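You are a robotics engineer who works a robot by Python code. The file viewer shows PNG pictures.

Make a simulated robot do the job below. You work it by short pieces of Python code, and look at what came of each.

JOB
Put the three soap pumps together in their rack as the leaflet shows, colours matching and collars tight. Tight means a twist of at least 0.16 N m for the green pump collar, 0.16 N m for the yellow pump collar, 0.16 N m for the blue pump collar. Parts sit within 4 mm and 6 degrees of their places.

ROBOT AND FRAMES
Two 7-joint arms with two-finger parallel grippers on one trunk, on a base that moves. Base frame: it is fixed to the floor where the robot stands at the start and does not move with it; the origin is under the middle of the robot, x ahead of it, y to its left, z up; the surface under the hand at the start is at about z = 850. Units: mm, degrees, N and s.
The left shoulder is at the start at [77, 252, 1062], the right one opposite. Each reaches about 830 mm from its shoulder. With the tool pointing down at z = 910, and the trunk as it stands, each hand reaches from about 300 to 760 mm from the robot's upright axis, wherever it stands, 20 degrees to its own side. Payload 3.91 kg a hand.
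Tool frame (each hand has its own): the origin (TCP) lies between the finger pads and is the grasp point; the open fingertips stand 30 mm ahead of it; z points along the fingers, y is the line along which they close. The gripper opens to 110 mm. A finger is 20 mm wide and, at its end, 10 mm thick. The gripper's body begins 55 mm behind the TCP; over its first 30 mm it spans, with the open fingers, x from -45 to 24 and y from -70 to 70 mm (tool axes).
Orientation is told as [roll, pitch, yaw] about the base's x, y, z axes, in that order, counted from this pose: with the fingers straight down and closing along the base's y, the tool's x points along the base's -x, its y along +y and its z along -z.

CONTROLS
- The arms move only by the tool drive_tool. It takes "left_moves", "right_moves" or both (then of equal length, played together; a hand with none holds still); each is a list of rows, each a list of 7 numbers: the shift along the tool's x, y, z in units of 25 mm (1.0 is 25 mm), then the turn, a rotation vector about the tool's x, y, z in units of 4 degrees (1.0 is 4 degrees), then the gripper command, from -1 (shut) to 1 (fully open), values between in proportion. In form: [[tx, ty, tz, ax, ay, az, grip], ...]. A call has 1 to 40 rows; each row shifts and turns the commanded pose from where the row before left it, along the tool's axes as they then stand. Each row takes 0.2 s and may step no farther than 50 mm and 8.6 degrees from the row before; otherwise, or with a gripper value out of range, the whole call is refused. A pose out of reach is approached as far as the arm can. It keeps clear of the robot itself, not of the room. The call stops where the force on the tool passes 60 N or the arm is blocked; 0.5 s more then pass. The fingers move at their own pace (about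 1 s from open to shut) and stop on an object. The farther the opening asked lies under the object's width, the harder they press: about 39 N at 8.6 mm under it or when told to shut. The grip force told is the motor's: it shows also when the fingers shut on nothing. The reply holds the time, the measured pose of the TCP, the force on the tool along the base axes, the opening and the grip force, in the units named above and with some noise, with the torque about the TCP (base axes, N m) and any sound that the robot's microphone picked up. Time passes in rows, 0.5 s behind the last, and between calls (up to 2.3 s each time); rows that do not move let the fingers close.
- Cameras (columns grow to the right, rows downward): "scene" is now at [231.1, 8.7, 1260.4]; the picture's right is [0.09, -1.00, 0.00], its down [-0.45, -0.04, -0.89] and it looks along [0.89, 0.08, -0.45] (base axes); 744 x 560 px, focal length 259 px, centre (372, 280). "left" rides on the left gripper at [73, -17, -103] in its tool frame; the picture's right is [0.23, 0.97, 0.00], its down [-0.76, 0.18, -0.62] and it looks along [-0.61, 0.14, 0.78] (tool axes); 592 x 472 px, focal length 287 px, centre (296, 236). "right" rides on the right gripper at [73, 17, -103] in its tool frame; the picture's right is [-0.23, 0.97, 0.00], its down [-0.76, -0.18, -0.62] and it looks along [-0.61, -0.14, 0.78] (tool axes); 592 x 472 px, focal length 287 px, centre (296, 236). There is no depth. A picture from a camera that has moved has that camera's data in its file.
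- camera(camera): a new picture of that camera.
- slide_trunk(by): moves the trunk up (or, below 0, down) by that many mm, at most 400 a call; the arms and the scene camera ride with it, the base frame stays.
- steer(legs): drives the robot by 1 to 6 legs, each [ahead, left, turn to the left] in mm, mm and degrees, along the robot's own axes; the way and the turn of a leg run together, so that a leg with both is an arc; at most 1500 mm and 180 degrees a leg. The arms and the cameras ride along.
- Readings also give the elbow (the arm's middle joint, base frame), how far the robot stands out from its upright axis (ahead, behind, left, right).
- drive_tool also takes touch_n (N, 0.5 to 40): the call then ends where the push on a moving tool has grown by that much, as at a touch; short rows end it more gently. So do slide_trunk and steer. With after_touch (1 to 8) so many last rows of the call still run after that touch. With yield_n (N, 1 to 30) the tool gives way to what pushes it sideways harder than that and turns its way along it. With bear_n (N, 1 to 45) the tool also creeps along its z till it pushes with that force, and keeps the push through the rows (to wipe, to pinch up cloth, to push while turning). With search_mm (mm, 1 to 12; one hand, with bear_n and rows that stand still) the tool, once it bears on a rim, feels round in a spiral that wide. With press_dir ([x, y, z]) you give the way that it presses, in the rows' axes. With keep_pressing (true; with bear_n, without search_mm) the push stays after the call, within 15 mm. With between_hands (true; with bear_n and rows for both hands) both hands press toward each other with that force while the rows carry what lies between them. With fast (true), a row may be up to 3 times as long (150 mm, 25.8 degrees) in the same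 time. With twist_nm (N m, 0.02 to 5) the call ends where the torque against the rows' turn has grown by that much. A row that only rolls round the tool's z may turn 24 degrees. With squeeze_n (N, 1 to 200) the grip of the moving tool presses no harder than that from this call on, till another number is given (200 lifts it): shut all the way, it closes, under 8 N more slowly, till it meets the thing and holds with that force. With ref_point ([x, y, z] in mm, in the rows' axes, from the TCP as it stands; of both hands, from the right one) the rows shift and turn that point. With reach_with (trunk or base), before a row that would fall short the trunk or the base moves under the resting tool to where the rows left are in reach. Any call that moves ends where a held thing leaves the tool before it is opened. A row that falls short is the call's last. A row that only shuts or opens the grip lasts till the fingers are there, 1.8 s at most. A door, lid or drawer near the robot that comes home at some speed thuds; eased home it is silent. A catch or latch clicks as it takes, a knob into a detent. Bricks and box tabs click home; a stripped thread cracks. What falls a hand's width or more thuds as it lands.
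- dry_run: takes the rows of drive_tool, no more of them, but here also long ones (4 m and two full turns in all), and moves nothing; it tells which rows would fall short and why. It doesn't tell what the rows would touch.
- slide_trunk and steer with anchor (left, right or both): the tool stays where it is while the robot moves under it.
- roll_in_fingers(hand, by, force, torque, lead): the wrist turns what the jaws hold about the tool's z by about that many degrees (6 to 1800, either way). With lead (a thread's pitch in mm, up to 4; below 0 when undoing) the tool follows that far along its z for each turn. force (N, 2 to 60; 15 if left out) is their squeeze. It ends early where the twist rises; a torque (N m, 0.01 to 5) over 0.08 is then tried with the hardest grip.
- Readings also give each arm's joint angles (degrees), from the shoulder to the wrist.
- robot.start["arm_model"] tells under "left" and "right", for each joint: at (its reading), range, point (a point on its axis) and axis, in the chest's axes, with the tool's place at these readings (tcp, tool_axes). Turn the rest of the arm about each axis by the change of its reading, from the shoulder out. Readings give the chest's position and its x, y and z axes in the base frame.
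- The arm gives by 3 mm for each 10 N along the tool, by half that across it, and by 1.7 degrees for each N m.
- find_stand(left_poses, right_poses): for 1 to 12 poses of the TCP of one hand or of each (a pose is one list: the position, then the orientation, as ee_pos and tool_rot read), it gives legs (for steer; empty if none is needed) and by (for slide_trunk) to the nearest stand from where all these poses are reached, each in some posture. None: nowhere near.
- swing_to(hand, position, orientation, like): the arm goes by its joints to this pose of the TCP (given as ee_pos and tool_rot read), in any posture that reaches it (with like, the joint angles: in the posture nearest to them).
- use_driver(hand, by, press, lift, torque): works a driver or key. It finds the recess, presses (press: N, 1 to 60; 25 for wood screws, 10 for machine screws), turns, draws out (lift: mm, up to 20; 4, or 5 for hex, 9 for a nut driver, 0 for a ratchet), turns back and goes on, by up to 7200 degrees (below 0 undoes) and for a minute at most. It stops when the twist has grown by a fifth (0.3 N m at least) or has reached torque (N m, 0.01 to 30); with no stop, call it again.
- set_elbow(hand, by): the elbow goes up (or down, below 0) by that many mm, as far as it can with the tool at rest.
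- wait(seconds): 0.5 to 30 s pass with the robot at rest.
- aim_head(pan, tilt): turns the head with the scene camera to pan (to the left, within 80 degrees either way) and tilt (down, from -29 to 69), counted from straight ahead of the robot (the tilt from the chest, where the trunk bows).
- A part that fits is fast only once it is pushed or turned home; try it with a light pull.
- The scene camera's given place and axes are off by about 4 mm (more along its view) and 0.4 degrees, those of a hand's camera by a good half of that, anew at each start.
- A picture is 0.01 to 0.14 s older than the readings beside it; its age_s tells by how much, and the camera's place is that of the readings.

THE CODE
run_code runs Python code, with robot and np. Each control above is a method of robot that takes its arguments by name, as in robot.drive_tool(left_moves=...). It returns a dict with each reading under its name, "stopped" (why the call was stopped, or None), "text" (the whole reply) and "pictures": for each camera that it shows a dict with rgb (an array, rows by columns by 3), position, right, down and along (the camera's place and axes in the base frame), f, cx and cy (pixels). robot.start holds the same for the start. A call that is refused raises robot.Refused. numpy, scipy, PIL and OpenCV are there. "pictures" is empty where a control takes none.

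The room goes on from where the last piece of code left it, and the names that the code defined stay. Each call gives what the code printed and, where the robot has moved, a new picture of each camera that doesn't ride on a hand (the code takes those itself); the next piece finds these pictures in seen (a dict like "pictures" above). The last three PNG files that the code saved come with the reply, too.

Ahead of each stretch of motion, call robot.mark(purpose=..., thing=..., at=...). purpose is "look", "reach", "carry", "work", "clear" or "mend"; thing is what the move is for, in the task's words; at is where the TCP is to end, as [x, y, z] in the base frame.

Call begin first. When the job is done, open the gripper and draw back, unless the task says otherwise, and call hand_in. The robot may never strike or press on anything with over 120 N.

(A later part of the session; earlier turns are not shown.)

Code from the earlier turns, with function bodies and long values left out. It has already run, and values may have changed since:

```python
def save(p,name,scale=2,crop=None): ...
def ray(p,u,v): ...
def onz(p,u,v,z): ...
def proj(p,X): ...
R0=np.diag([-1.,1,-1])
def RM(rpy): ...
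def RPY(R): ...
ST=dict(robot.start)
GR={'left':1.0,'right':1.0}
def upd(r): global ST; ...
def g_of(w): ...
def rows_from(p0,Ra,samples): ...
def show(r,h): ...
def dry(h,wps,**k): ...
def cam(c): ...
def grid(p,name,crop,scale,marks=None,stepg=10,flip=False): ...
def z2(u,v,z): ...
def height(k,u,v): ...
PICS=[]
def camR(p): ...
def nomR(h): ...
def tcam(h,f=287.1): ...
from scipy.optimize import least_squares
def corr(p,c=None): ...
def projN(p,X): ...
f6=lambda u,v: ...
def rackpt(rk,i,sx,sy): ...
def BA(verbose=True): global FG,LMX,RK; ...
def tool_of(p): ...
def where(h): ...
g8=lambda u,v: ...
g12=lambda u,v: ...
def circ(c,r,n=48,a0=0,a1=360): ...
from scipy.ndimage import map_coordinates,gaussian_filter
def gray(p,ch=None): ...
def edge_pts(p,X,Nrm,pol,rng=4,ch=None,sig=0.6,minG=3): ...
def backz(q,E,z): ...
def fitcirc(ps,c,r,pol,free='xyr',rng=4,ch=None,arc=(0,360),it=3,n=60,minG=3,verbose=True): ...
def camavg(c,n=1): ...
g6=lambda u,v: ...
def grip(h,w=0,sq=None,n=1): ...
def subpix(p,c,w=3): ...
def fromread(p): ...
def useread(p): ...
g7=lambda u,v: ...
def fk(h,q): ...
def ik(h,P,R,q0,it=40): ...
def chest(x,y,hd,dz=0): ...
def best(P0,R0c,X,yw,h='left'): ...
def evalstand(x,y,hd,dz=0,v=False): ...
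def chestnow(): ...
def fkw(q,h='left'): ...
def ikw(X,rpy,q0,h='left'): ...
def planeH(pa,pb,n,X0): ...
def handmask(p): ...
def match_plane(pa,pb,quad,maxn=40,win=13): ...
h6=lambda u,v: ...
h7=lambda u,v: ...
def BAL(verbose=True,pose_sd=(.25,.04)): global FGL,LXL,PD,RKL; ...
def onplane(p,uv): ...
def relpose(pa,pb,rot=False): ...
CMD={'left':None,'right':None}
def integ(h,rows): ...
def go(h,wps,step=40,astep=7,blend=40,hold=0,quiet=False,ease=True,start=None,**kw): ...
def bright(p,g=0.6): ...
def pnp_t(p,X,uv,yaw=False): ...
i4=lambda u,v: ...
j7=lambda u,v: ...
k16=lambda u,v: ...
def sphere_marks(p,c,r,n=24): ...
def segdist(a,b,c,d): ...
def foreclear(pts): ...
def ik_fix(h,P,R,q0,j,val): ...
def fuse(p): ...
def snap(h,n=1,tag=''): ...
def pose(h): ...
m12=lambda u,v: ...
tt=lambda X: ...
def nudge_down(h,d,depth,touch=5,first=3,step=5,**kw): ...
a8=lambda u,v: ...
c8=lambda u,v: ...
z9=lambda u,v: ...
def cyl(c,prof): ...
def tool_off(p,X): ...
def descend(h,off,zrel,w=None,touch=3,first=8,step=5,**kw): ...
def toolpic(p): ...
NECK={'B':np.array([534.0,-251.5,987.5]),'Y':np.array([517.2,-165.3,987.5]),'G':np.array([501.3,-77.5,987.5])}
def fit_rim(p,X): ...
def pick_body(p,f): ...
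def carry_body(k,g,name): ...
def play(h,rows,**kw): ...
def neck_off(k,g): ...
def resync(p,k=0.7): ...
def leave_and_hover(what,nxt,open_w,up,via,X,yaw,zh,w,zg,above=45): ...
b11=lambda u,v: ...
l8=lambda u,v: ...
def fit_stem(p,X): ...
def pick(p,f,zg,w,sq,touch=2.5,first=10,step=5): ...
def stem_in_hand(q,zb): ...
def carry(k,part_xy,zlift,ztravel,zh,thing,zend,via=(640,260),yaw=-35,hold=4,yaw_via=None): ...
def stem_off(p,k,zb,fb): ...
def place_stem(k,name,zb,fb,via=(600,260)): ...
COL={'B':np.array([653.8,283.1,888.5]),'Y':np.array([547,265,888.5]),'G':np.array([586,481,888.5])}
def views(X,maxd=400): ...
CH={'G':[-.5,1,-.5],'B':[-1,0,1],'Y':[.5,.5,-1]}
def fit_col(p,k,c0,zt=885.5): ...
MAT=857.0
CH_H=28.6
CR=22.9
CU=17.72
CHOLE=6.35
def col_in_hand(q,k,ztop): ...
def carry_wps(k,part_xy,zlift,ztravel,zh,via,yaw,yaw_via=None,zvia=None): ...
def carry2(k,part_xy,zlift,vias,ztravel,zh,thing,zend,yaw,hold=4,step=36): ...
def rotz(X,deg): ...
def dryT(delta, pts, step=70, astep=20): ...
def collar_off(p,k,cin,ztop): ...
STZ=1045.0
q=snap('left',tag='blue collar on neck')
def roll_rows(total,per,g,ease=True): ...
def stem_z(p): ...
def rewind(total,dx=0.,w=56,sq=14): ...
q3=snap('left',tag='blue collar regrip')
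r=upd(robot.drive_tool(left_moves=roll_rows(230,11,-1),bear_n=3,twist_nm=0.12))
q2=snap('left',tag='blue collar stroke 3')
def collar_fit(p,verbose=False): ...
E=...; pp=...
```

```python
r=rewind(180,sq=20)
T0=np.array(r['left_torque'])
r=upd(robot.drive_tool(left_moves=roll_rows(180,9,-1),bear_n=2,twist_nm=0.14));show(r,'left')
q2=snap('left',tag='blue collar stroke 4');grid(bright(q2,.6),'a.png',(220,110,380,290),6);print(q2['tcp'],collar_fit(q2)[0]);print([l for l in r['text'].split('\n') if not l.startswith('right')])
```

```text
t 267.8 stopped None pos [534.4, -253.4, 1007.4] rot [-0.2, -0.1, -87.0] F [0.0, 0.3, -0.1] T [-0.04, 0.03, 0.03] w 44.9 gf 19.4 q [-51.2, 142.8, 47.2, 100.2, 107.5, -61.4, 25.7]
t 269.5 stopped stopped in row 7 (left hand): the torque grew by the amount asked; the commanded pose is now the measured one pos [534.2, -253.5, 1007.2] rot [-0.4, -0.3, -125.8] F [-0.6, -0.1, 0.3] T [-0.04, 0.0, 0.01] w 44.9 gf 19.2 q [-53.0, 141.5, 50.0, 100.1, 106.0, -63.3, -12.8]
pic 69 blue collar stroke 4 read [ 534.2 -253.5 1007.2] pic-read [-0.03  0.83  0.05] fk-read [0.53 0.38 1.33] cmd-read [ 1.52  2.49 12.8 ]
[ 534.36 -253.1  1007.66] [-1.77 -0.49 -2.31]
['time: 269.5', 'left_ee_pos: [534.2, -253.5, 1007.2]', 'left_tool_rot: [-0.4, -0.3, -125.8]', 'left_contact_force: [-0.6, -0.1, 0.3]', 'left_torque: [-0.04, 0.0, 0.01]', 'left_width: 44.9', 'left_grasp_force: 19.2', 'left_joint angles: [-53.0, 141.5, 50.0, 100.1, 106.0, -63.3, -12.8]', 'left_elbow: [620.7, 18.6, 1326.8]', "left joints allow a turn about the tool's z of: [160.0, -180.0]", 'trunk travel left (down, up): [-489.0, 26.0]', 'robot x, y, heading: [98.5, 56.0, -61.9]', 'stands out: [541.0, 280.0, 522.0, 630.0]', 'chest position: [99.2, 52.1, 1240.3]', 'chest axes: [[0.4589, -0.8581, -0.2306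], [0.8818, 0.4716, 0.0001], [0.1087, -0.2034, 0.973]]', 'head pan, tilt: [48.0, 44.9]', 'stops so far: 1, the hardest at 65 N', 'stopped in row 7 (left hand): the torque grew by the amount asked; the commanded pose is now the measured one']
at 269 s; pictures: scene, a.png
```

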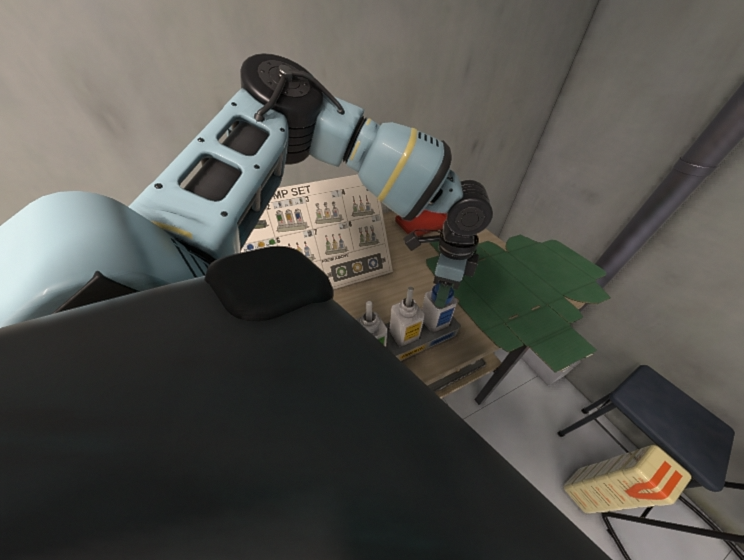

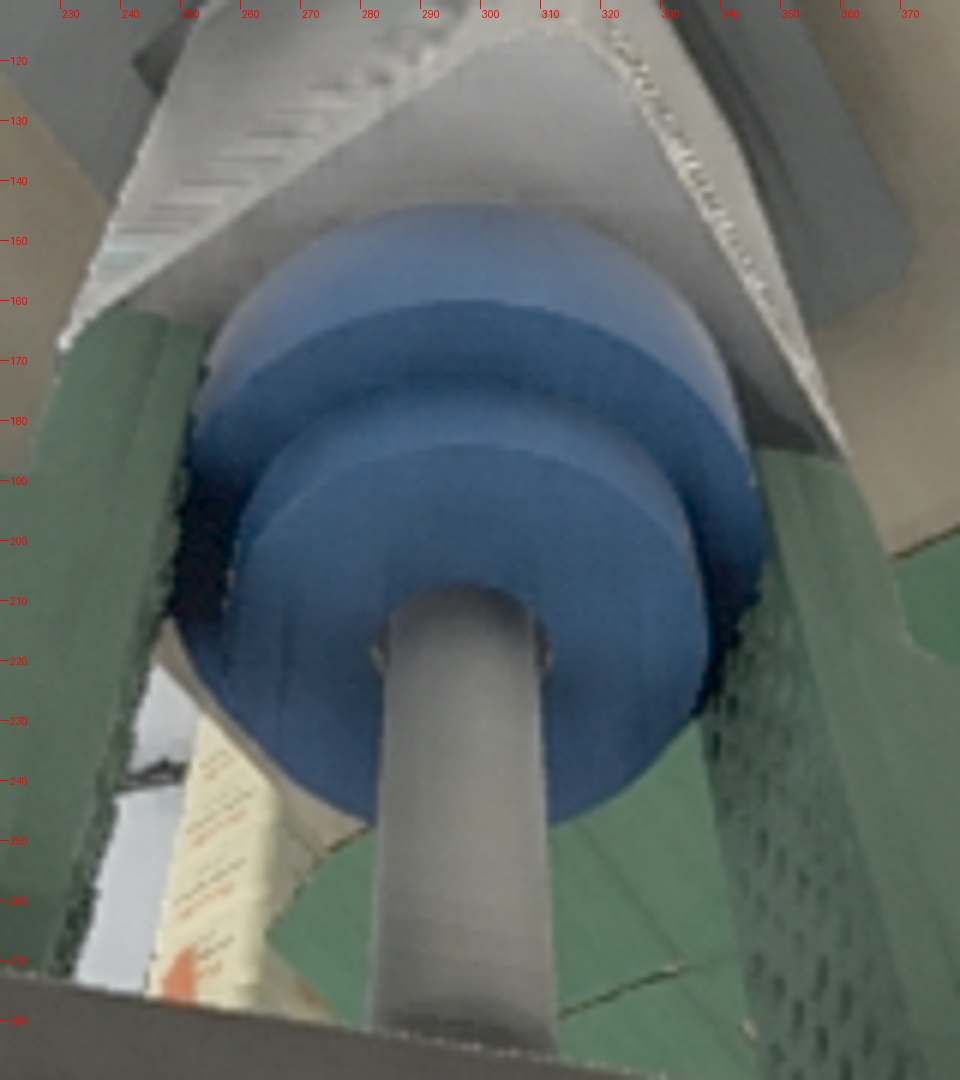

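```python
def nip(deg,per=1.5,guard=0.3):
    n=int(np.ceil(deg/per))
    r=upd(robot.drive_tool(left_moves=[[0,0,0,0,0,deg/n/4,-1]]*n+[[0,0,0,0,0,0,-1]]*3,twist_nm=guard));show(r,'left')
    print([l for l in r['text'].split('\n') if 'mean' in l or 'sound' in l or 'hear' in l or 'stopp' in l])
    return r
r=nip(6)
```

```text
t 270.9 stopped None pos [534.7, -253.5, 1007.4] rot [-0.8, -0.5, -131.7] F [-0.6, 1.4, -0.2] T [0.01, 0.17, 0.03] w 44.9 gf 19.4 q [-53.5, 141.2, 50.6, 99.7, 106.3, -63.7, -19.3]
['left_mean force: [-1.62, 0.34, 0.43]', 'right_mean force: [0.06, -0.05, 0.07]']
at 271 s; pictures: scene
```

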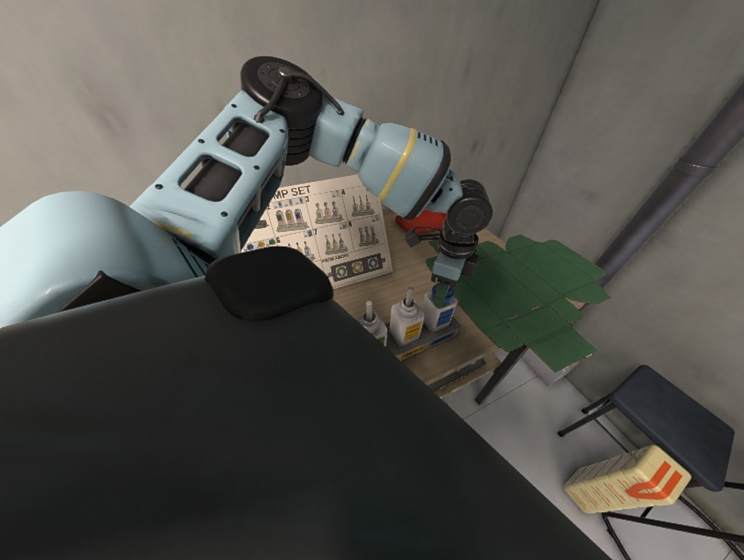

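```python
y0=ST['left_joint angles'][6]
r=upd(robot.drive_tool(left_moves=[[0,0,0,0,0,5/4,-1]]*24,twist_nm=0.22,bear_n=2));show(r,'left');print(y0-ST['left_joint angles'][6])
print([l for l in r['text'].split('\n') if not l.startswith('right')][8:])
q2=snap('left',tag='blue collar stroke 5');grid(bright(q2,.6),'a.png',(220,110,380,290),6);print(q2['tcp'],collar_fit(q2)[0])
```

```text
t 271.9 stopped stopped in row 3 (left hand): the torque grew by the amount asked; the commanded pose is now the measured one pos [533.2, -252.1, 1007.7] rot [-0.5, -0.5, -135.3] F [-1.1, -0.5, 0.6] T [0.01, 0.06, -0.05] w 44.9 gf 19.4 q [-53.4, 141.3, 50.5, 100.0, 105.9, -63.7, -22.4]
3.099999999999998
['left_elbow: [623.1, 14.7, 1328.3]', "left joints allow a turn about the tool's z of: [150.0, -190.0]", 'trunk travel left (down, up): [-489.0, 26.0]', 'robot x, y, heading: [98.5, 56.0, -61.9]', 'stands out: [540.0, 280.0, 523.0, 630.0]', 'chest position: [99.2, 52.1, 1240.3]', 'chest axes: [[0.4589, -0.8581, -0.2306], [0.8818, 0.4716, 0.0001], [0.1087, -0.2034, 0.973]]', 'head pan, tilt: [48.0, 44.9]', 'stops so far: 1, the hardest at 65 N', 'stopped in row 3 (left hand): the torque grew by the amount asked; the commanded pose is now the measured one']
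pic 70 blue collar stroke 5 read [ 533.2 -252.1 1007.7] pic-read [ 0.58 -0.58  0.69] fk-read [ 1.37 -0.68  0.36] cmd-read [ 2.52  1.09 12.3 ]
[ 533.85 -252.52 1008.05] [-1.74 -0.47 -2.35]
at 272 s; pictures: scene, a.png
```

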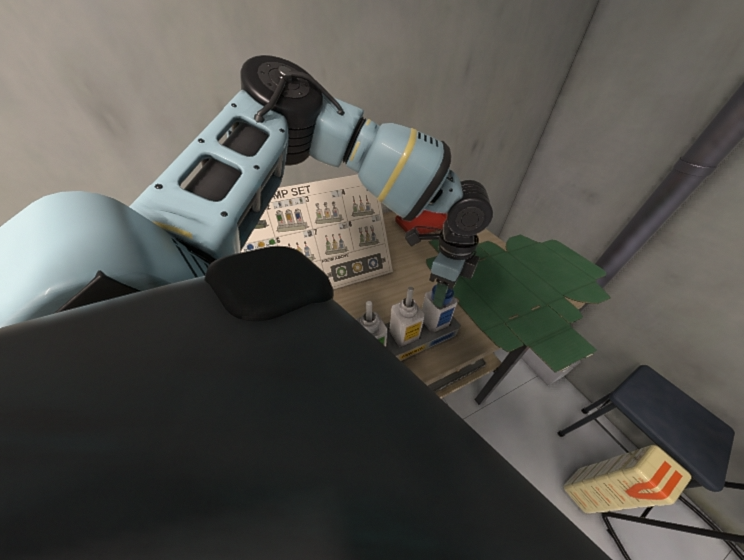

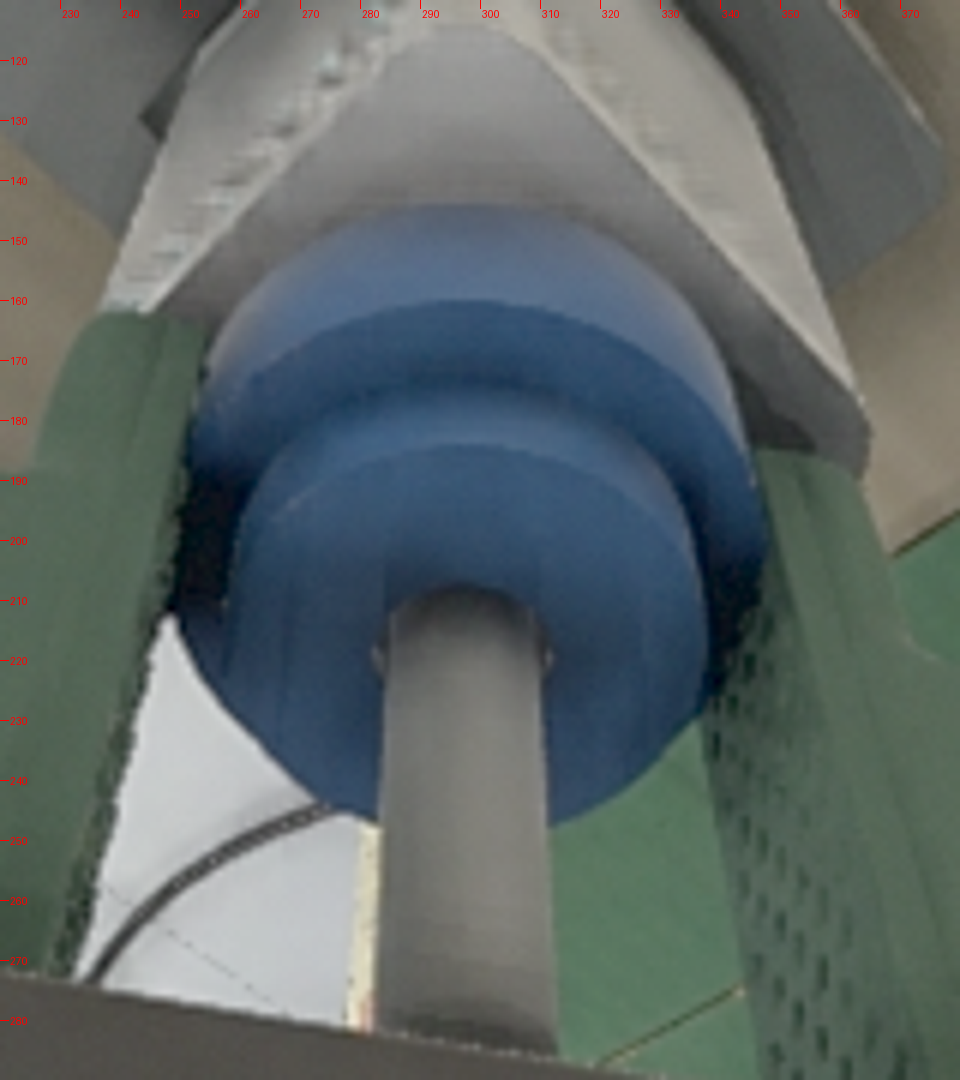

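```python
y0=ST['left_tool_rot'][2]
r=upd(robot.drive_tool(left_moves=[[0,0,0,0,0,4/4,-1]]*12,twist_nm=0.28));show(r,'left');print(y0-ST['left_tool_rot'][2])
print([l for l in r['text'].split('\n') if not l.startswith('right')][15:])
q2=snap('left',tag='blue collar tight');grid(bright(q2,.6),'a.png',(220,90,380,290),5);print(q2['tcp'],collar_fit(q2)[0])
```

```text
t 272.8 stopped stopped in row 3 (left hand): the torque grew by the amount asked; the commanded pose is now the measured one pos [533.2, -252.3, 1007.8] rot [-0.6, -0.4, -139.7] F [0.7, -0.2, 0.0] T [-0.03, 0.0, 0.01] w 45.1 gf 20.7 q [-53.5, 141.3, 50.7, 100.0, 105.9, -63.9, -26.7]
4.399999999999977
['head pan, tilt: [48.0, 44.9]', 'stops so far: 1, the hardest at 65 N', 'stopped in row 3 (left hand): the torque grew by the amount asked; the commanded pose is now the measured one']
pic 71 blue collar tight read [ 533.2 -252.3 1007.8] pic-read [ 0.43 -0.42  0.86] fk-read [ 0.96 -0.48  0.39] cmd-read [ 2.52  1.29 12.2 ]
[ 533.66 -252.6  1008.22] [-2.55 -0.44 -2.39]
at 273 s; pictures: scene, a.png
```

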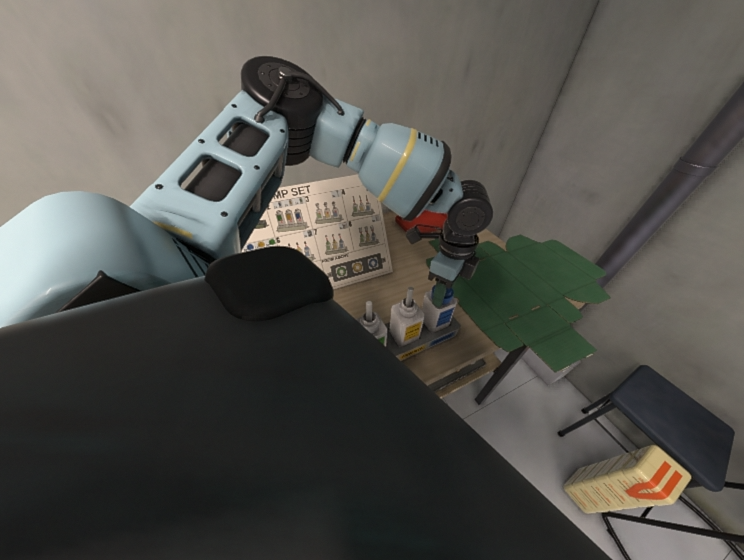

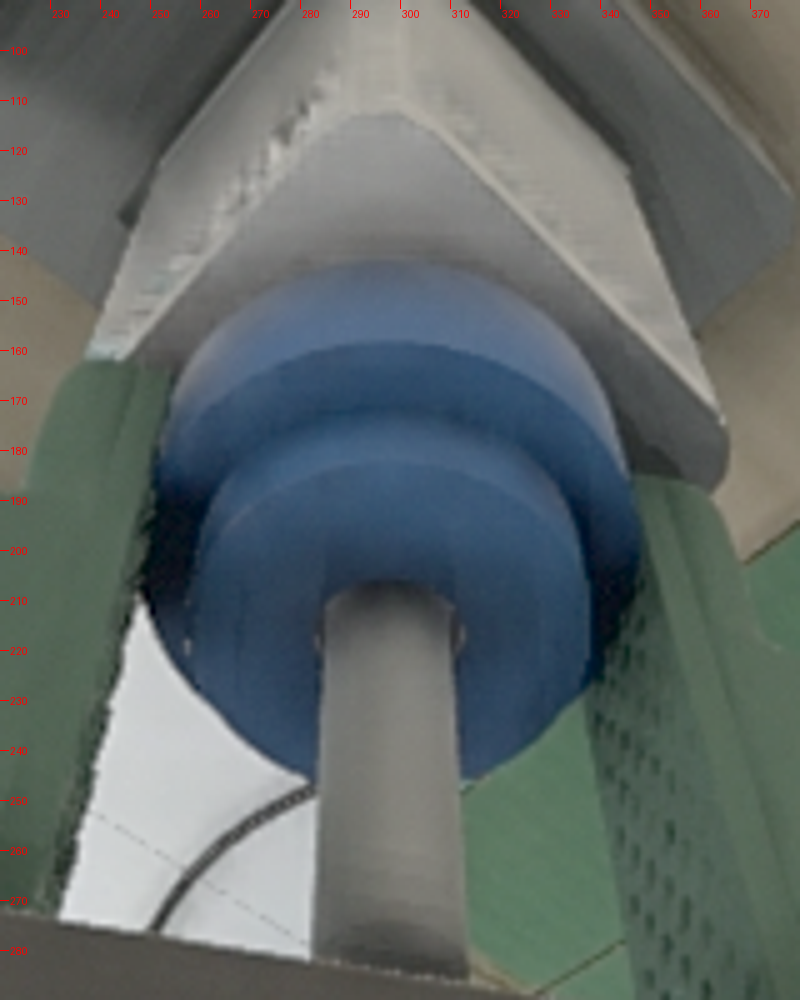

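```python
def line_az(p,a,b,z,pol=0,rng=3,n=30):
    q=corr(p);A=onz(q,*a,z);B=onz(q,*b,z);X=np.linspace(A,B,n);d=(B-A)/np.linalg.norm(B-A);nn=np.tile([-d[1],d[0],0],(n,1))
    E=edge_pts(p,X,nn,pol,rng,None,minG=2);W=backz(q,E,z)[:,:2]
    for it in range(3):
        c=W.mean(0);v=np.linalg.svd(W-c)[2];e=(W-c)@v[1];keep=np.abs(e)<max(.15,2.5*np.median(np.abs(e)));W=W[keep];E=E[keep]
    az=np.degrees(np.arctan2(v[0][1],v[0][0]))
    return (az+45)%90-45,E,c,v[1]
a1,E1,_,_=line_az(q2,(250,155),(282,121),973);a2,E2,_,_=line_az(q2,(310,120),(358,169),973)
print(a1,a2)
a3,E3,_,_=line_az(PICS[63],(250,131),(275,104),973);a4,E4,_,_=line_az(PICS[63],(318,106),(345,134),973);print('before',a3,a4)
a5,E5,_,_=line_az(PICS[68],(265,127),(338,134),973);print('stroke 3',a5)
grid(bright(q2,.6),'a.png',(220,90,380,200),7,marks=[E1,E2])
```

```text
10.470468654834889 10.408578008391004
before 14.724766250169722 10.279257654763228
stroke 3 10.297685284857693
at 273 s; pictures: a.png
```

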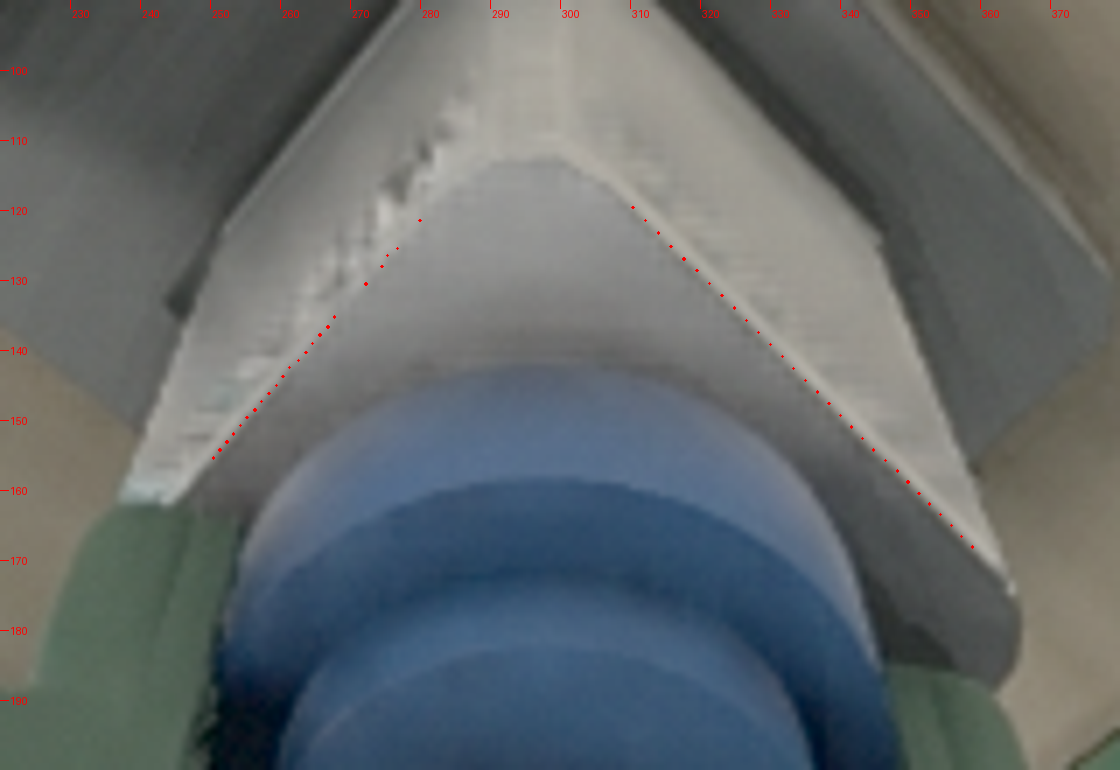

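```python
CMD['left']=(q2['tcp'].copy(),q2['Rt'].copy())
NECK['B'][:2]=[534.8,-251.5]
def leave2(what,nxt,open_w,up,vias,X,yaw,zh,w,zg,above=45,hold=3,y0=None):
    a,R_=CMD['left'];y0=RPY(R_)[2] if y0 is None else y0
    pts=np.array([[a[0],a[1],up]]+[list(x) for x in vias]+[[X[0],X[1],zh+above]],float)
    s=np.r_[0,np.cumsum(np.linalg.norm(np.diff(pts,axis=0),axis=1))];s/=s[-1]
    wps=[(pts[0],None,g_of(open_w))]+[(pts[i],[0,0,y0+(yaw-y0)*s[i]],g_of(open_w+(w-open_w)*s[i])) for i in range(1,len(pts))]+[([X[0],X[1],zh],None)]
    d=dry('left',wps+[([X[0],X[1],zg],None)],step=40,astep=8,blend=40,start=CMD['left'])
    if 'every row' not in d['text']: return None
    robot.mark(purpose='clear',thing=what,at=[float(a[0]),float(a[1]),float(up)])
    grip('left',open_w,sq=200)
    robot.mark(purpose='reach',thing=nxt,at=[float(X[0]),float(X[1]),float(zg)])
    r=go('left',wps,step=40,astep=8,blend=36,start=CMD['left'],hold=hold)
    if 'out of reach' in r['text']: print('SHORT',[l for l in r['text'].split('\n') if 'out of reach' in l])
    return snap('left',tag='hover '+nxt)
p=leave2('blue collar','yellow collar',62,1105,[(600,-60,1095),(590,150,1020)],COL['Y'],-35,932,62,890.5)
def fit_col(p,k,c0,zt=MAT+CH_H):
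    fh,Eh=fitcirc(p,[c0[0],c0[1],zt],CHOLE,+1,free='xy',rng=12,arc=(-80,80),verbose=False)
    fh,Eh=fitcirc(p,fh[:3],CHOLE,+1,free='xyr',rng=3,arc=(-100,100))
    fs,Es=fitcirc(p,[fh[0],fh[1],MAT],CR,-1,free='xy',rng=4,arc=(-70,70),ch=CH[k])
    ft,Et=fitcirc(p,[fh[0],fh[1],zt],CU,0,free='xyr',rng=2,arc=(-100,100))
    u,v=proj(corr(p),[fh[0],fh[1],zt-10])
    grid(bright(p,.8),'a.png',(u-80,v-70,u+80,v+70),6,marks=Eh+Es+Et)
    return fh,fs,ft
if p is not None:
    save(p,'b.png');fh,fs,ft=fit_col(p,'Y',COL['Y'])
```

```text
21 left hand would fall short: row 16 (row 16: joint 4 at its end (1 is at the shoulder); short by 40.0 mm and 7.0 degrees; another posture of the arm reaches the last pose; with reach_with the robot looks for a place from which the rows are in reach)
at 273 s; pictures: scene
```

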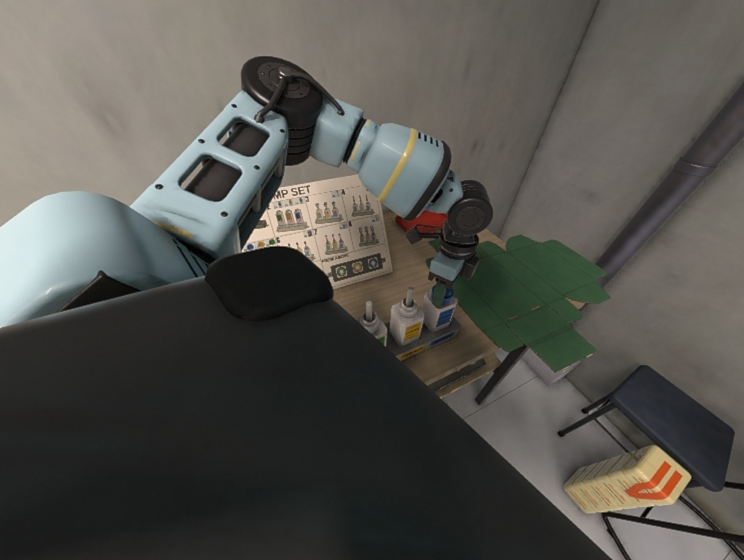

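```python
P0,Rc=chestnow();S=P0+Rc@[20,252,0];print('shoulder',S)
qn=np.array(ST['left_joint angles'])
for j4 in (130,135,140,144):
    qq=qn.copy();qq[3]=j4;t,R,pts=fkw(qq);print(j4,np.linalg.norm(pts[5]-pts[1]))
for X in [(547,265,977),(547,265,950),(547,265,930),(547,265,890),(590,150,1020),(521,348,990),(521,348,930),(501,426,990)]:
    print(X,np.linalg.norm(np.array(X)+[0,0,190]-S).round())
```

```text
shoulder [ 330.89  153.76 1235.66]
130 325.66008215424165
135 301.2547543428124
140 276.29474777846923
144 255.96297170214626
(547, 265, 977) 253.0
(547, 265, 950) 261.0
(547, 265, 930) 269.0
(547, 265, 890) 289.0
(590, 150, 1020) 260.0
(521, 348, 990) 277.0
(521, 348, 930) 295.0
(501, 426, 990) 326.0
at 273 s; pictures: none, as the robot has not moved
```

```python
p=leave2('blue collar','yellow collar',62,1105,[(610,-60,1095),(648,140,1020),(605,255,965)],COL['Y'],-35,928,62,890.5,above=14)
if p is not None:
    save(p,'b.png');fh,fs,ft=fit_col(p,'Y',COL['Y'])
```

```text
21 every row is in reach
t 273.3 stopped None pos [533.2, -252.3, 1007.8] rot [-0.6, -0.4, -139.7] F [-1.0, -0.5, 0.5] T [-0.01, 0.0, 0.01] w 62.3 gf 0.0 q [-53.5, 141.2, 50.7, 100.0, 105.9, -63.9, -26.8]
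t 278.0 stopped None pos [546.0, 266.4, 927.6] rot [-0.1, -0.2, -34.7] F [0.3, -0.1, 0.8] T [0.0, 0.02, 0.01] w 62.3 gf 0.0 q [-51.4, 15.8, 62.9, 140.7, 59.5, -97.9, 7.4]
pic 72 hover yellow collar read [546.  266.4 927.6] pic-read [ 0.24 -0.28  0.39] fk-read [1.   0.08 0.39] cmd-read [ 1.  -1.4  0.4]
circle [551.03 264.13 885.6    6.25] n [60] mad 0.034
circle [550.68 264.3  857.    22.9 ] n [60] mad 0.078
circle [551.13 264.09 885.6   17.83] n [34] mad 0.122
at 278 s; pictures: scene, b.png, a.png
```

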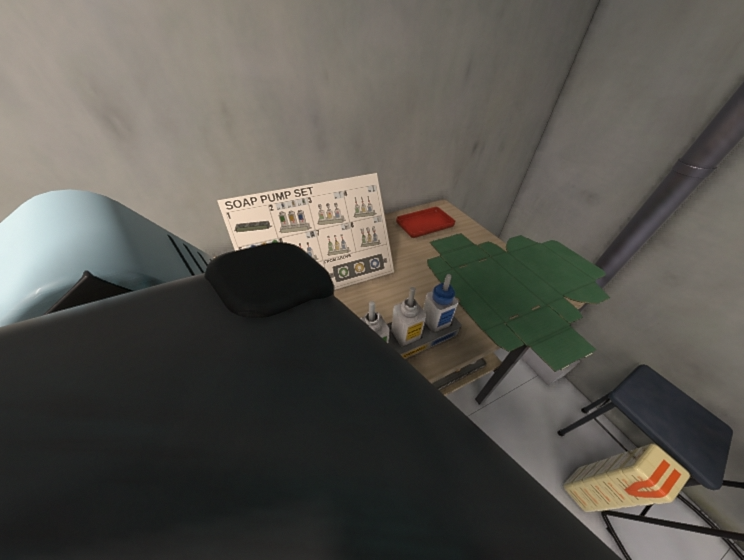

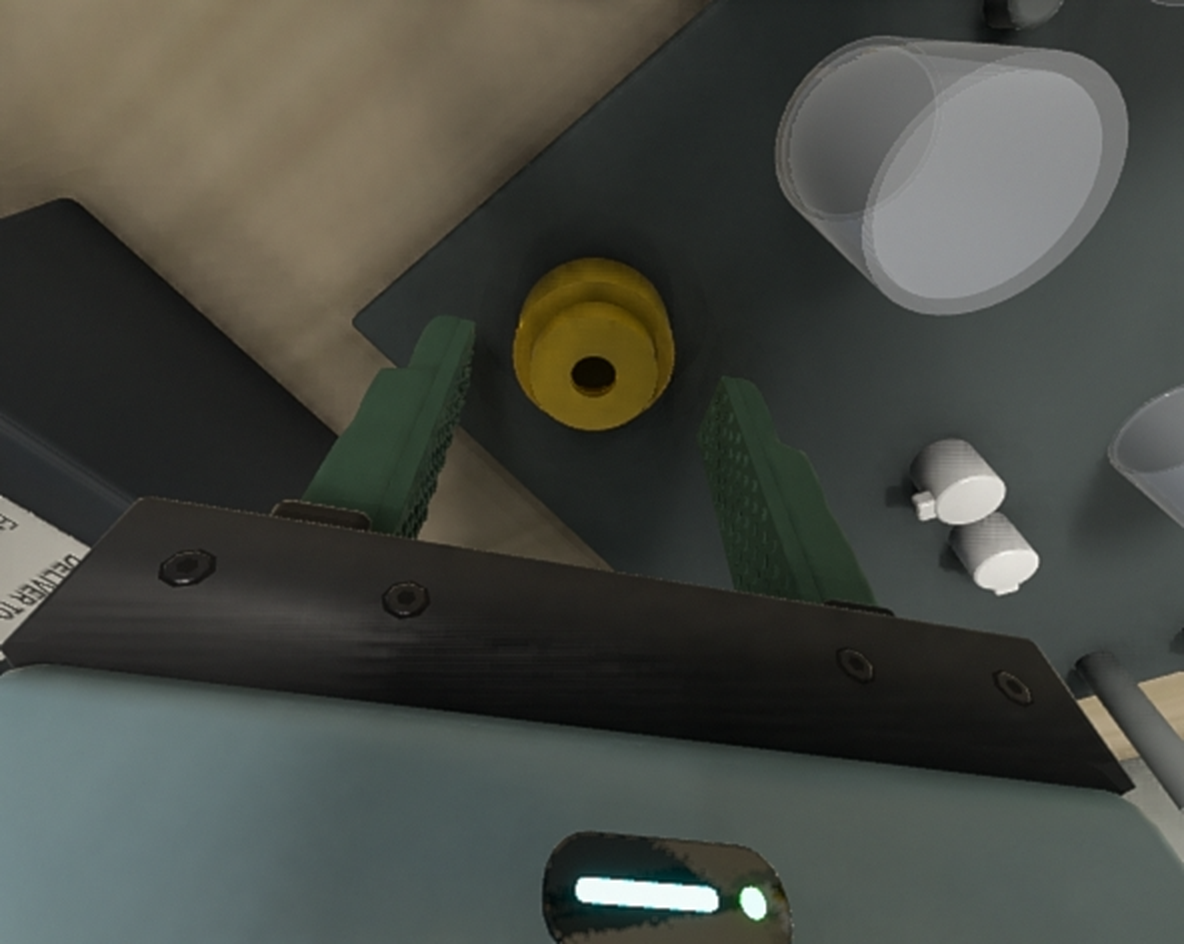

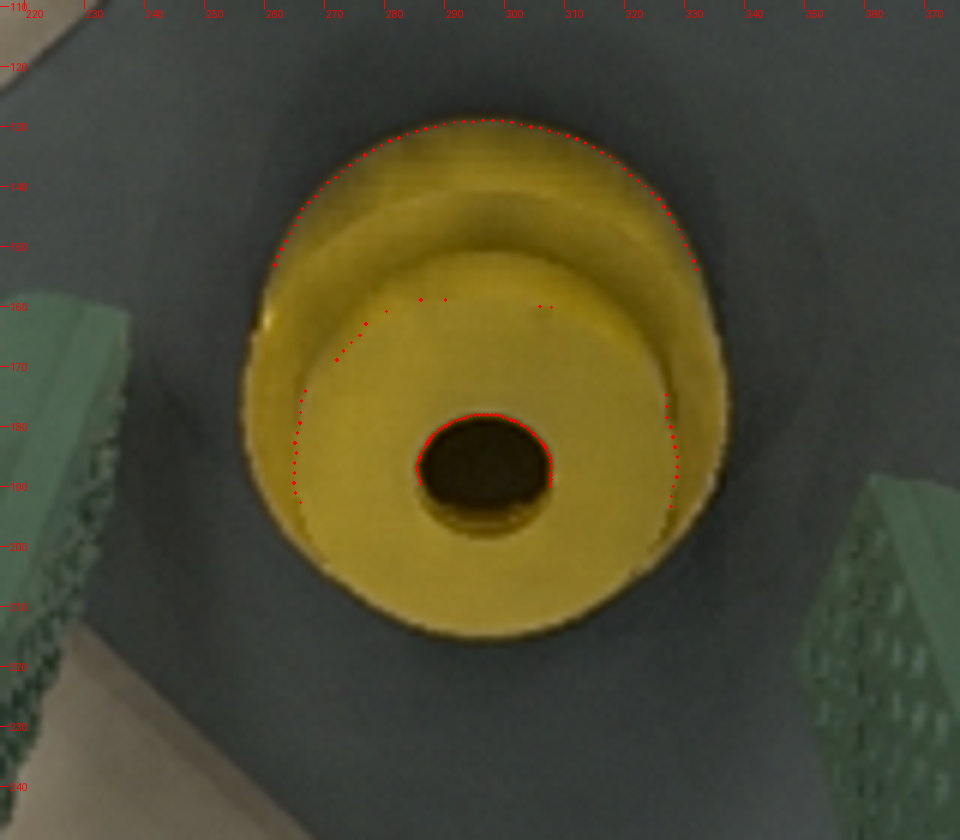

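```python
print(ST['left_elbow'])
f=(fh[:3]+ft[:3]+np.r_[fs[:2],fh[2]])/3
q=pick(p,f,891,58,14,touch=3,first=10,step=6)
if q is not None:
    x,E=collar_fit(q);print(x,q['tcp']);grid(bright(q,.8),'a.png',(200,110,400,290),5,marks=E)
    ch_,cs_,ct_=col_in_hand(q,'Y',MAT+CH_H-q['tcp'][2])
```

```text
[297.9, 454.4, 1091.6]
t 280.1 stopped None pos [549.7, 263.6, 890.5] rot [-0.2, -0.2, -34.7] F [0.6, 0.1, -0.2] T [-0.03, -0.02, 0.03] w 58.1 gf 0.1 q [-49.5, 15.5, 56.4, 136.6, 53.7, -93.9, 6.1]
t 281.5 stopped None pos [549.8, 263.5, 890.5] rot [-0.2, -0.2, -34.7] F [0.6, 0.4, 0.0] T [0.03, 0.02, 0.03] w 46.8 gf 11.8 q [-49.5, 15.5, 56.4, 136.6, 53.7, -93.9, 6.1]
pic 73 held read [549.8 263.5 890.5] pic-read [0.57 0.5  1.41] fk-read [1.29 0.53 0.81] cmd-read [1.9  0.23 0.64]
[-1.53 -0.6  -4.05] [550.42 263.84 891.24]
circle [-0.36 -0.41 -5.64  6.35] n [60] mad 0.042
circle [-0.59 -0.44 -5.06 17.72] n [74] mad 0.077
circle [ -1.1   -0.47 -33.66  22.9 ] n [60] mad 0.066
at 282 s; pictures: scene, a.png
```

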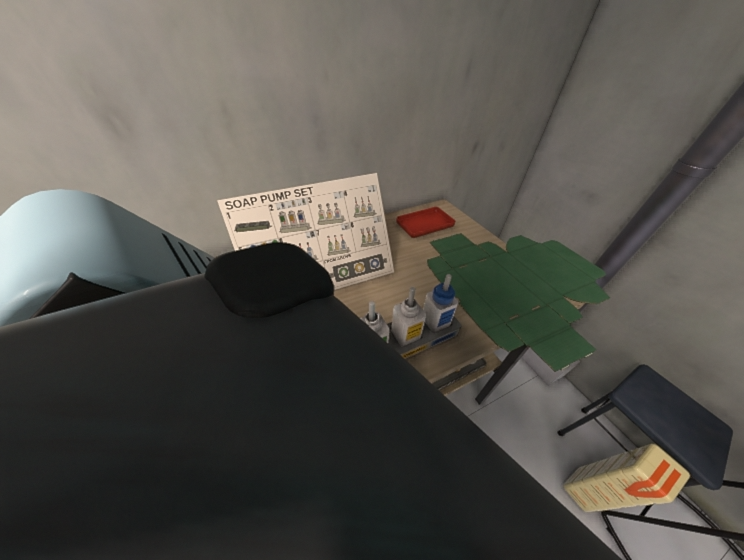

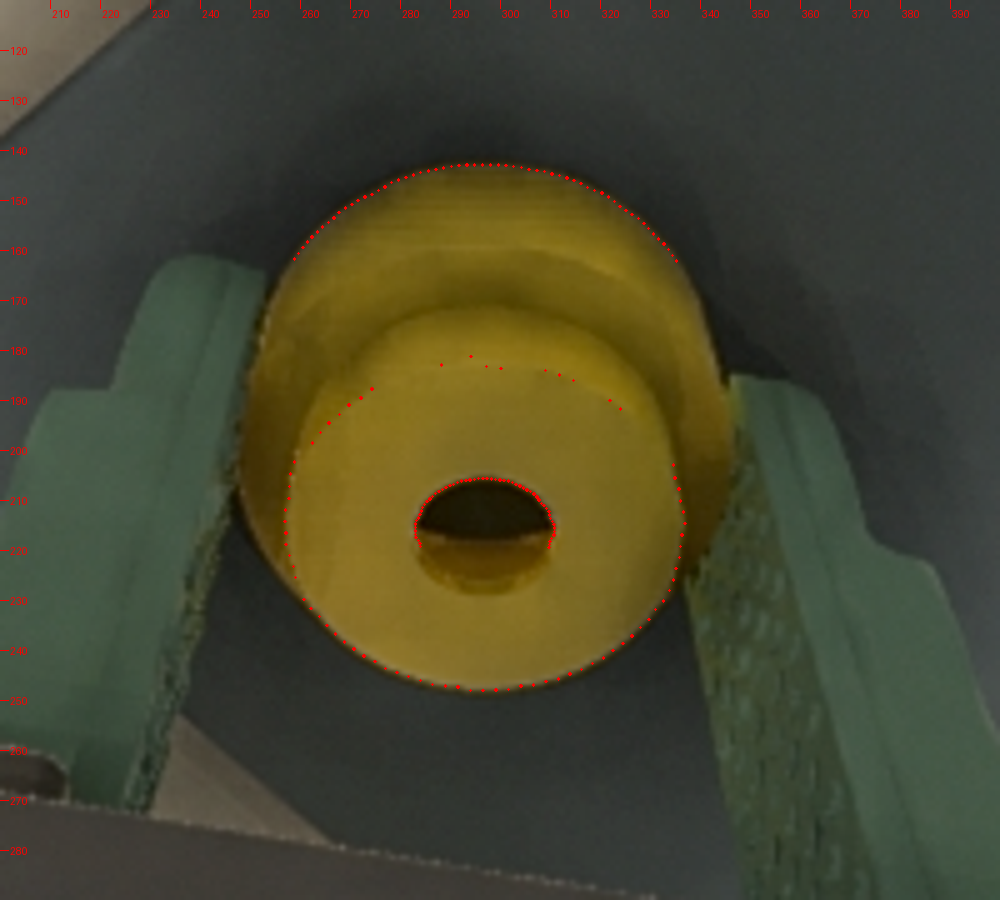

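```python
cin=np.array([-0.6,-0.45]);ztop=-5.05
print(ikw([517,-165,1020],[0,0,33],[-56.0,130,57.1,110,102.2,-69.1,157.6])[0])
NECK['Y'][:2]=[517.4,-165.2]
p=carry2('Y',cin,925,[(610,250,965),(648,130,1030),(600,-50,1105)],1115,1061,'yellow collar',1020,32)
if p is not None:
    fs,fn,fh=collar_off(p,'Y',cin,ztop)
```

```text
[-43.88 132.64  41.26 119.52 100.35 -60.48 154.55]
21 every row is in reach
t 286.4 stopped None pos [517.0, -163.1, 1061.4] rot [0.2, -0.1, 31.9] F [0.1, 0.5, -0.5] T [-0.02, 0.03, 0.01] w 46.8 gf 10.9 q [-40.6, 128.3, 48.6, 120.6, 103.4, -69.8, 152.5]
pic 74 yellow collar hover read [ 517.  -163.1 1061.4] pic-read [ 0.2  -0.87 -1.13] fk-read [ 0.62 -0.47 -0.07] cmd-read [ 0.67 -1.4  -0.4 ]
circle [ -0.67  -0.71 -16.     5.45] n [60] mad 0.028
circle [ -0.67  -0.71 -16.     5.45] n [60] mad 0.028
circle [ -0.43  -0.62 -68.5   18.4 ] n [48] mad 0.095
circle [-0.71 -0.49 -5.05  6.35] n [54] mad 0.123
at 286 s; pictures: scene, a.png
```

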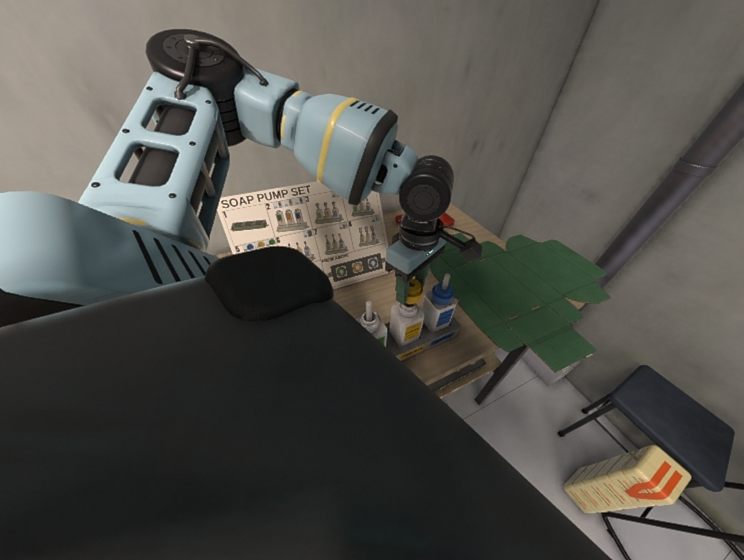

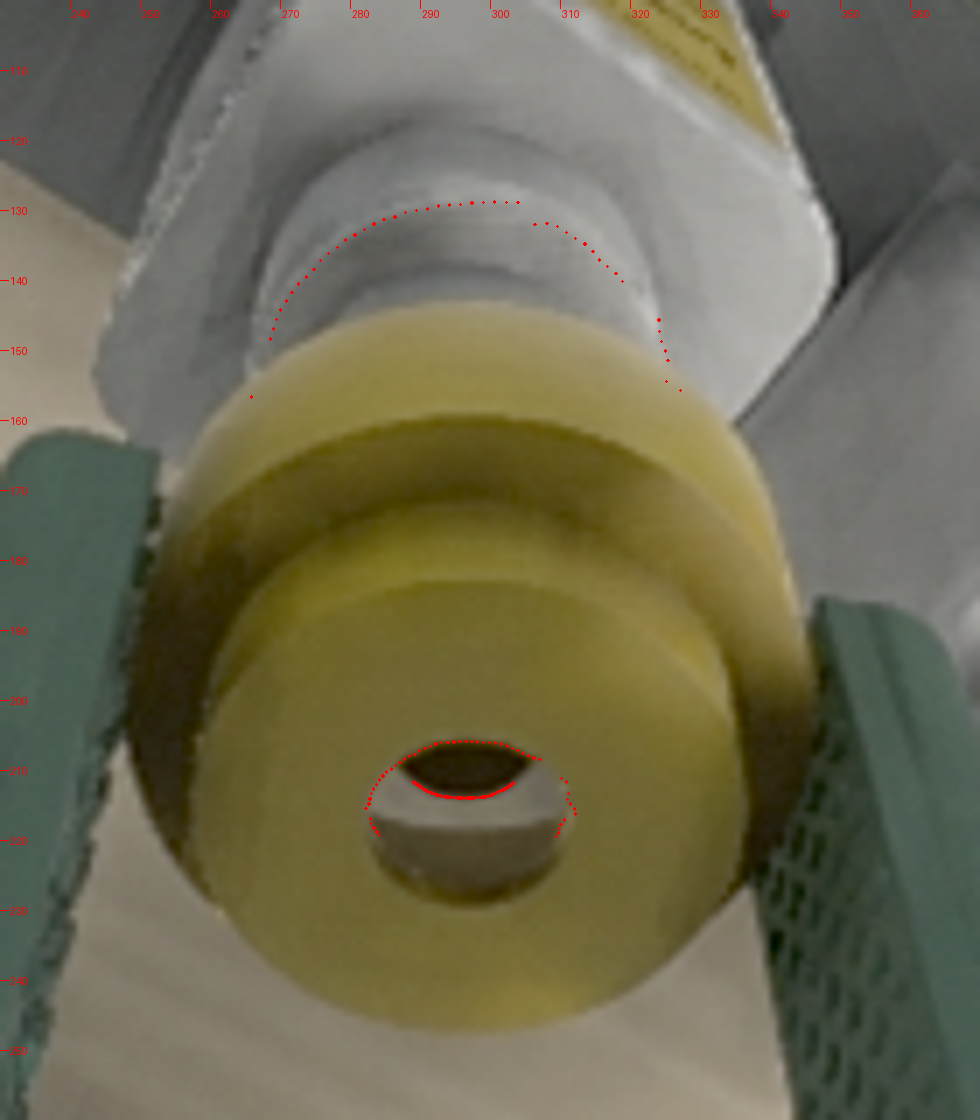

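```python
def collar_down(p,fs,fn,fh,name):
    d=0.65*fs[:2]+0.35*fn[:2]-fh[:2]
    off=p['Rt']@R0@np.r_[d,0];lag=CMD['left'][0]-p['tcp'];off[:2]-=0.25*np.clip(lag[:2],-3,3)
    r=descend('left',off,50,touch=3,first=4,step=4)
    q=snap('left',tag=name+' on neck');print(q['tcp'],'collar top',q['tcp'][2]+ztop)
    return q
def stroke(total,per,guard,bear=3,refp=None,pre=0):
    kw={} if refp is None else dict(ref_point=[float(x) for x in refp])
    j0=ST['left_joint angles'][6]
    r=upd(robot.drive_tool(left_moves=[[0,0,0,0,0,0,-1]]*pre+roll_rows(total,per,-1),bear_n=bear,twist_nm=guard,**kw));show(r,'left');print('turned',j0-ST['left_joint angles'][6])
    q=snap('left',tag='stroke');x,E=collar_fit(q);print('collar in hand',x,'top',q['tcp'][2]+x[2]);grid(bright(q,.6),'a.png',(220,110,380,290),5)
    return r,q,x
q=collar_down(p,fs,fn,fh,'yellow collar')
if abs(q['tcp'][2]+ztop-1015.7)<2:
    robot.mark(purpose='work',thing='yellow collar',at=[float(q['tcp'][0]),float(q['tcp'][1]),1010.])
    r,q2,x=stroke(310,18,0.14,bear=4,refp=[-cin[0],cin[1],0],pre=1)
else: grid(bright(q,.6),'a.png',(220,110,380,290),5)
```

```text
t 289.8 stopped stopped in row 15 (left hand): the force on the tool changed by as much as was asked; the commanded pose now lies on the row's line, as far along as the tool got pos [516.5, -164.1, 1020.6] rot [0.2, -0.2, 31.9] F [-1.1, 0.3, 0.7] T [0.0, 0.01, 0.0] w 46.8 gf 11.4 q [-44.8, 129.7, 45.9, 120.4, 98.8, -64.7, 154.3]
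pic 75 yellow collar on neck read [ 516.5 -164.1 1020.6] pic-read [ 0.06 -0.84 -0.83] fk-read [ 0.7  -0.34  0.81] cmd-read [ 1.27 -0.26 -0.01]
[ 516.76 -164.49 1020.59] collar top 1015.5420165395313
t 294.2 stopped None pos [515.9, -163.9, 1017.1] rot [-0.1, 0.0, 82.2] F [0.4, -0.2, 2.0] T [0.0, 0.03, 0.0] w 46.8 gf 11.1 q [-47.7, 128.4, 49.0, 120.6, 96.9, -66.4, -154.9]
turned 309.20000000000005
pic 76 stroke read [ 515.9 -163.9 1017.1] pic-read [ 0.85 -2.25 -0.06] fk-read [ 0.11 -0.    0.51] cmd-read [ 1.87 -0.46  3.49]
collar in hand [-1.32 -0.7  -4.15] top 1013.1043385286237
at 294 s; pictures: scene, a.png
```

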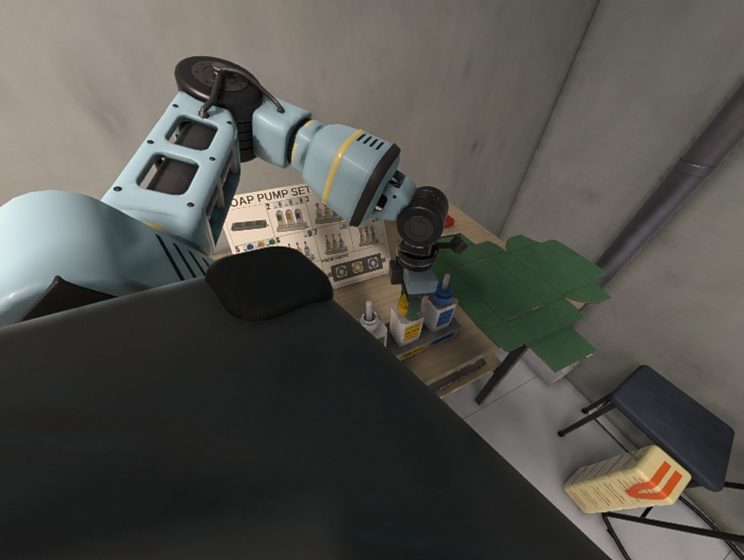

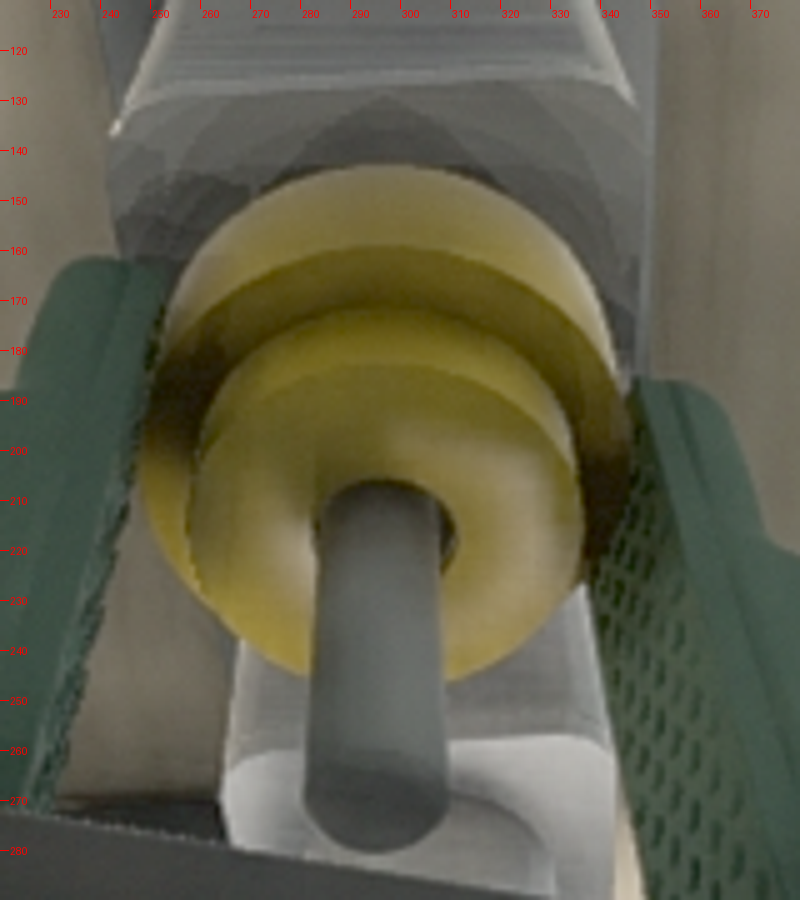

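```python
r=rewind(310,dx=0.,sq=16)
r,q2,x=stroke(310,19,0.14)
def final_stroke(fast,slow,guard=0.27):
    j0=ST['left_joint angles'][6];T0=ST['left_torque']
    seq=[9]+[18]*int((fast-33)//18)+[14,10]
    seq+=[6]*int((fast+slow-sum(seq))//6)
    r=upd(robot.drive_tool(left_moves=[[0,0,0,0,0,a/4,-1] for a in seq],bear_n=2,twist_nm=guard));show(r,'left');print('T0',T0,'turned',j0-ST['left_joint angles'][6],'of',sum(seq),len(seq))
    print([l for l in r['text'].split('\n') if not l.startswith('right')][15:])
    q=snap('left',tag='tight');x,E=collar_fit(q);print('collar in hand',x,'top',q['tcp'][2]+x[2]);grid(bright(q,.6),'a.png',(220,110,380,290),5)
    return r,q,x
if not r['stopped']:
    r=rewind(310,sq=26)
    r,q2,x=final_stroke(235,78)
```

```text
t 299.2 stopped None pos [516.7, -163.8, 1015.6] rot [0.0, -0.1, 32.5] F [0.2, 0.1, 0.1] T [-0.01, 0.0, 0.03] w 47.0 gf 14.9 q [-40.1, 135.6, 35.9, 119.9, 102.4, -56.2, 153.4]
t 303.4 stopped None pos [515.9, -163.6, 1011.3] rot [0.1, -0.1, 81.8] F [0.8, -0.4, -0.4] T [-0.01, -0.01, 0.02] w 47.0 gf 15.2 q [-47.6, 130.0, 45.9, 119.8, 97.4, -63.5, -155.7]
turned 309.1
pic 77 stroke read [ 515.9 -163.6 1011.3] pic-read [ 0.23 -1.1   0.05] fk-read [-0.63  0.77  0.85] cmd-read [ 1.87 -0.76  9.29]
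collar in hand [-0.59 -0.57 -2.85] top 1008.7495850348204
t 307.9 stopped None pos [515.8, -164.0, 1011.2] rot [0.1, 0.1, 32.2] F [-0.5, -0.7, 0.1] T [-0.02, 0.01, 0.0] w 45.0 gf 23.4 q [-36.4, 136.3, 33.9, 121.0, 103.5, -54.8, 153.0]
t 313.1 stopped stopped in row 22 (left hand): the torque grew by the amount asked; the commanded pose is now the measured one pos [516.2, -165.4, 1009.5] rot [-0.1, 0.2, 117.2] F [0.0, 0.3, -0.2] T [-0.02, 0.01, 0.0] w 45.0 gf 22.5 q [-44.3, 130.1, 44.6, 121.0, 97.7, -63.1, -119.6]
T0 [-0.02, 0.01, 0.0] turned 272.6 of 309 27
['head pan, tilt: [48.0, 44.9]', 'stops so far: 1, the hardest at 65 N', 'stopped in row 22 (left hand): the torque grew by the amount asked; the commanded pose is now the measured one']
pic 78 tight read [ 516.2 -165.4 1009.5] pic-read [ 0.36  1.24 -1.14] fk-read [-1.04  0.57 -0.44] cmd-read [ 1.57  1.04 11.09]
collar in hand [-0.55 -0.55 -2.94] top 1006.0394906891406
at 313 s; pictures: scene, a.png
```

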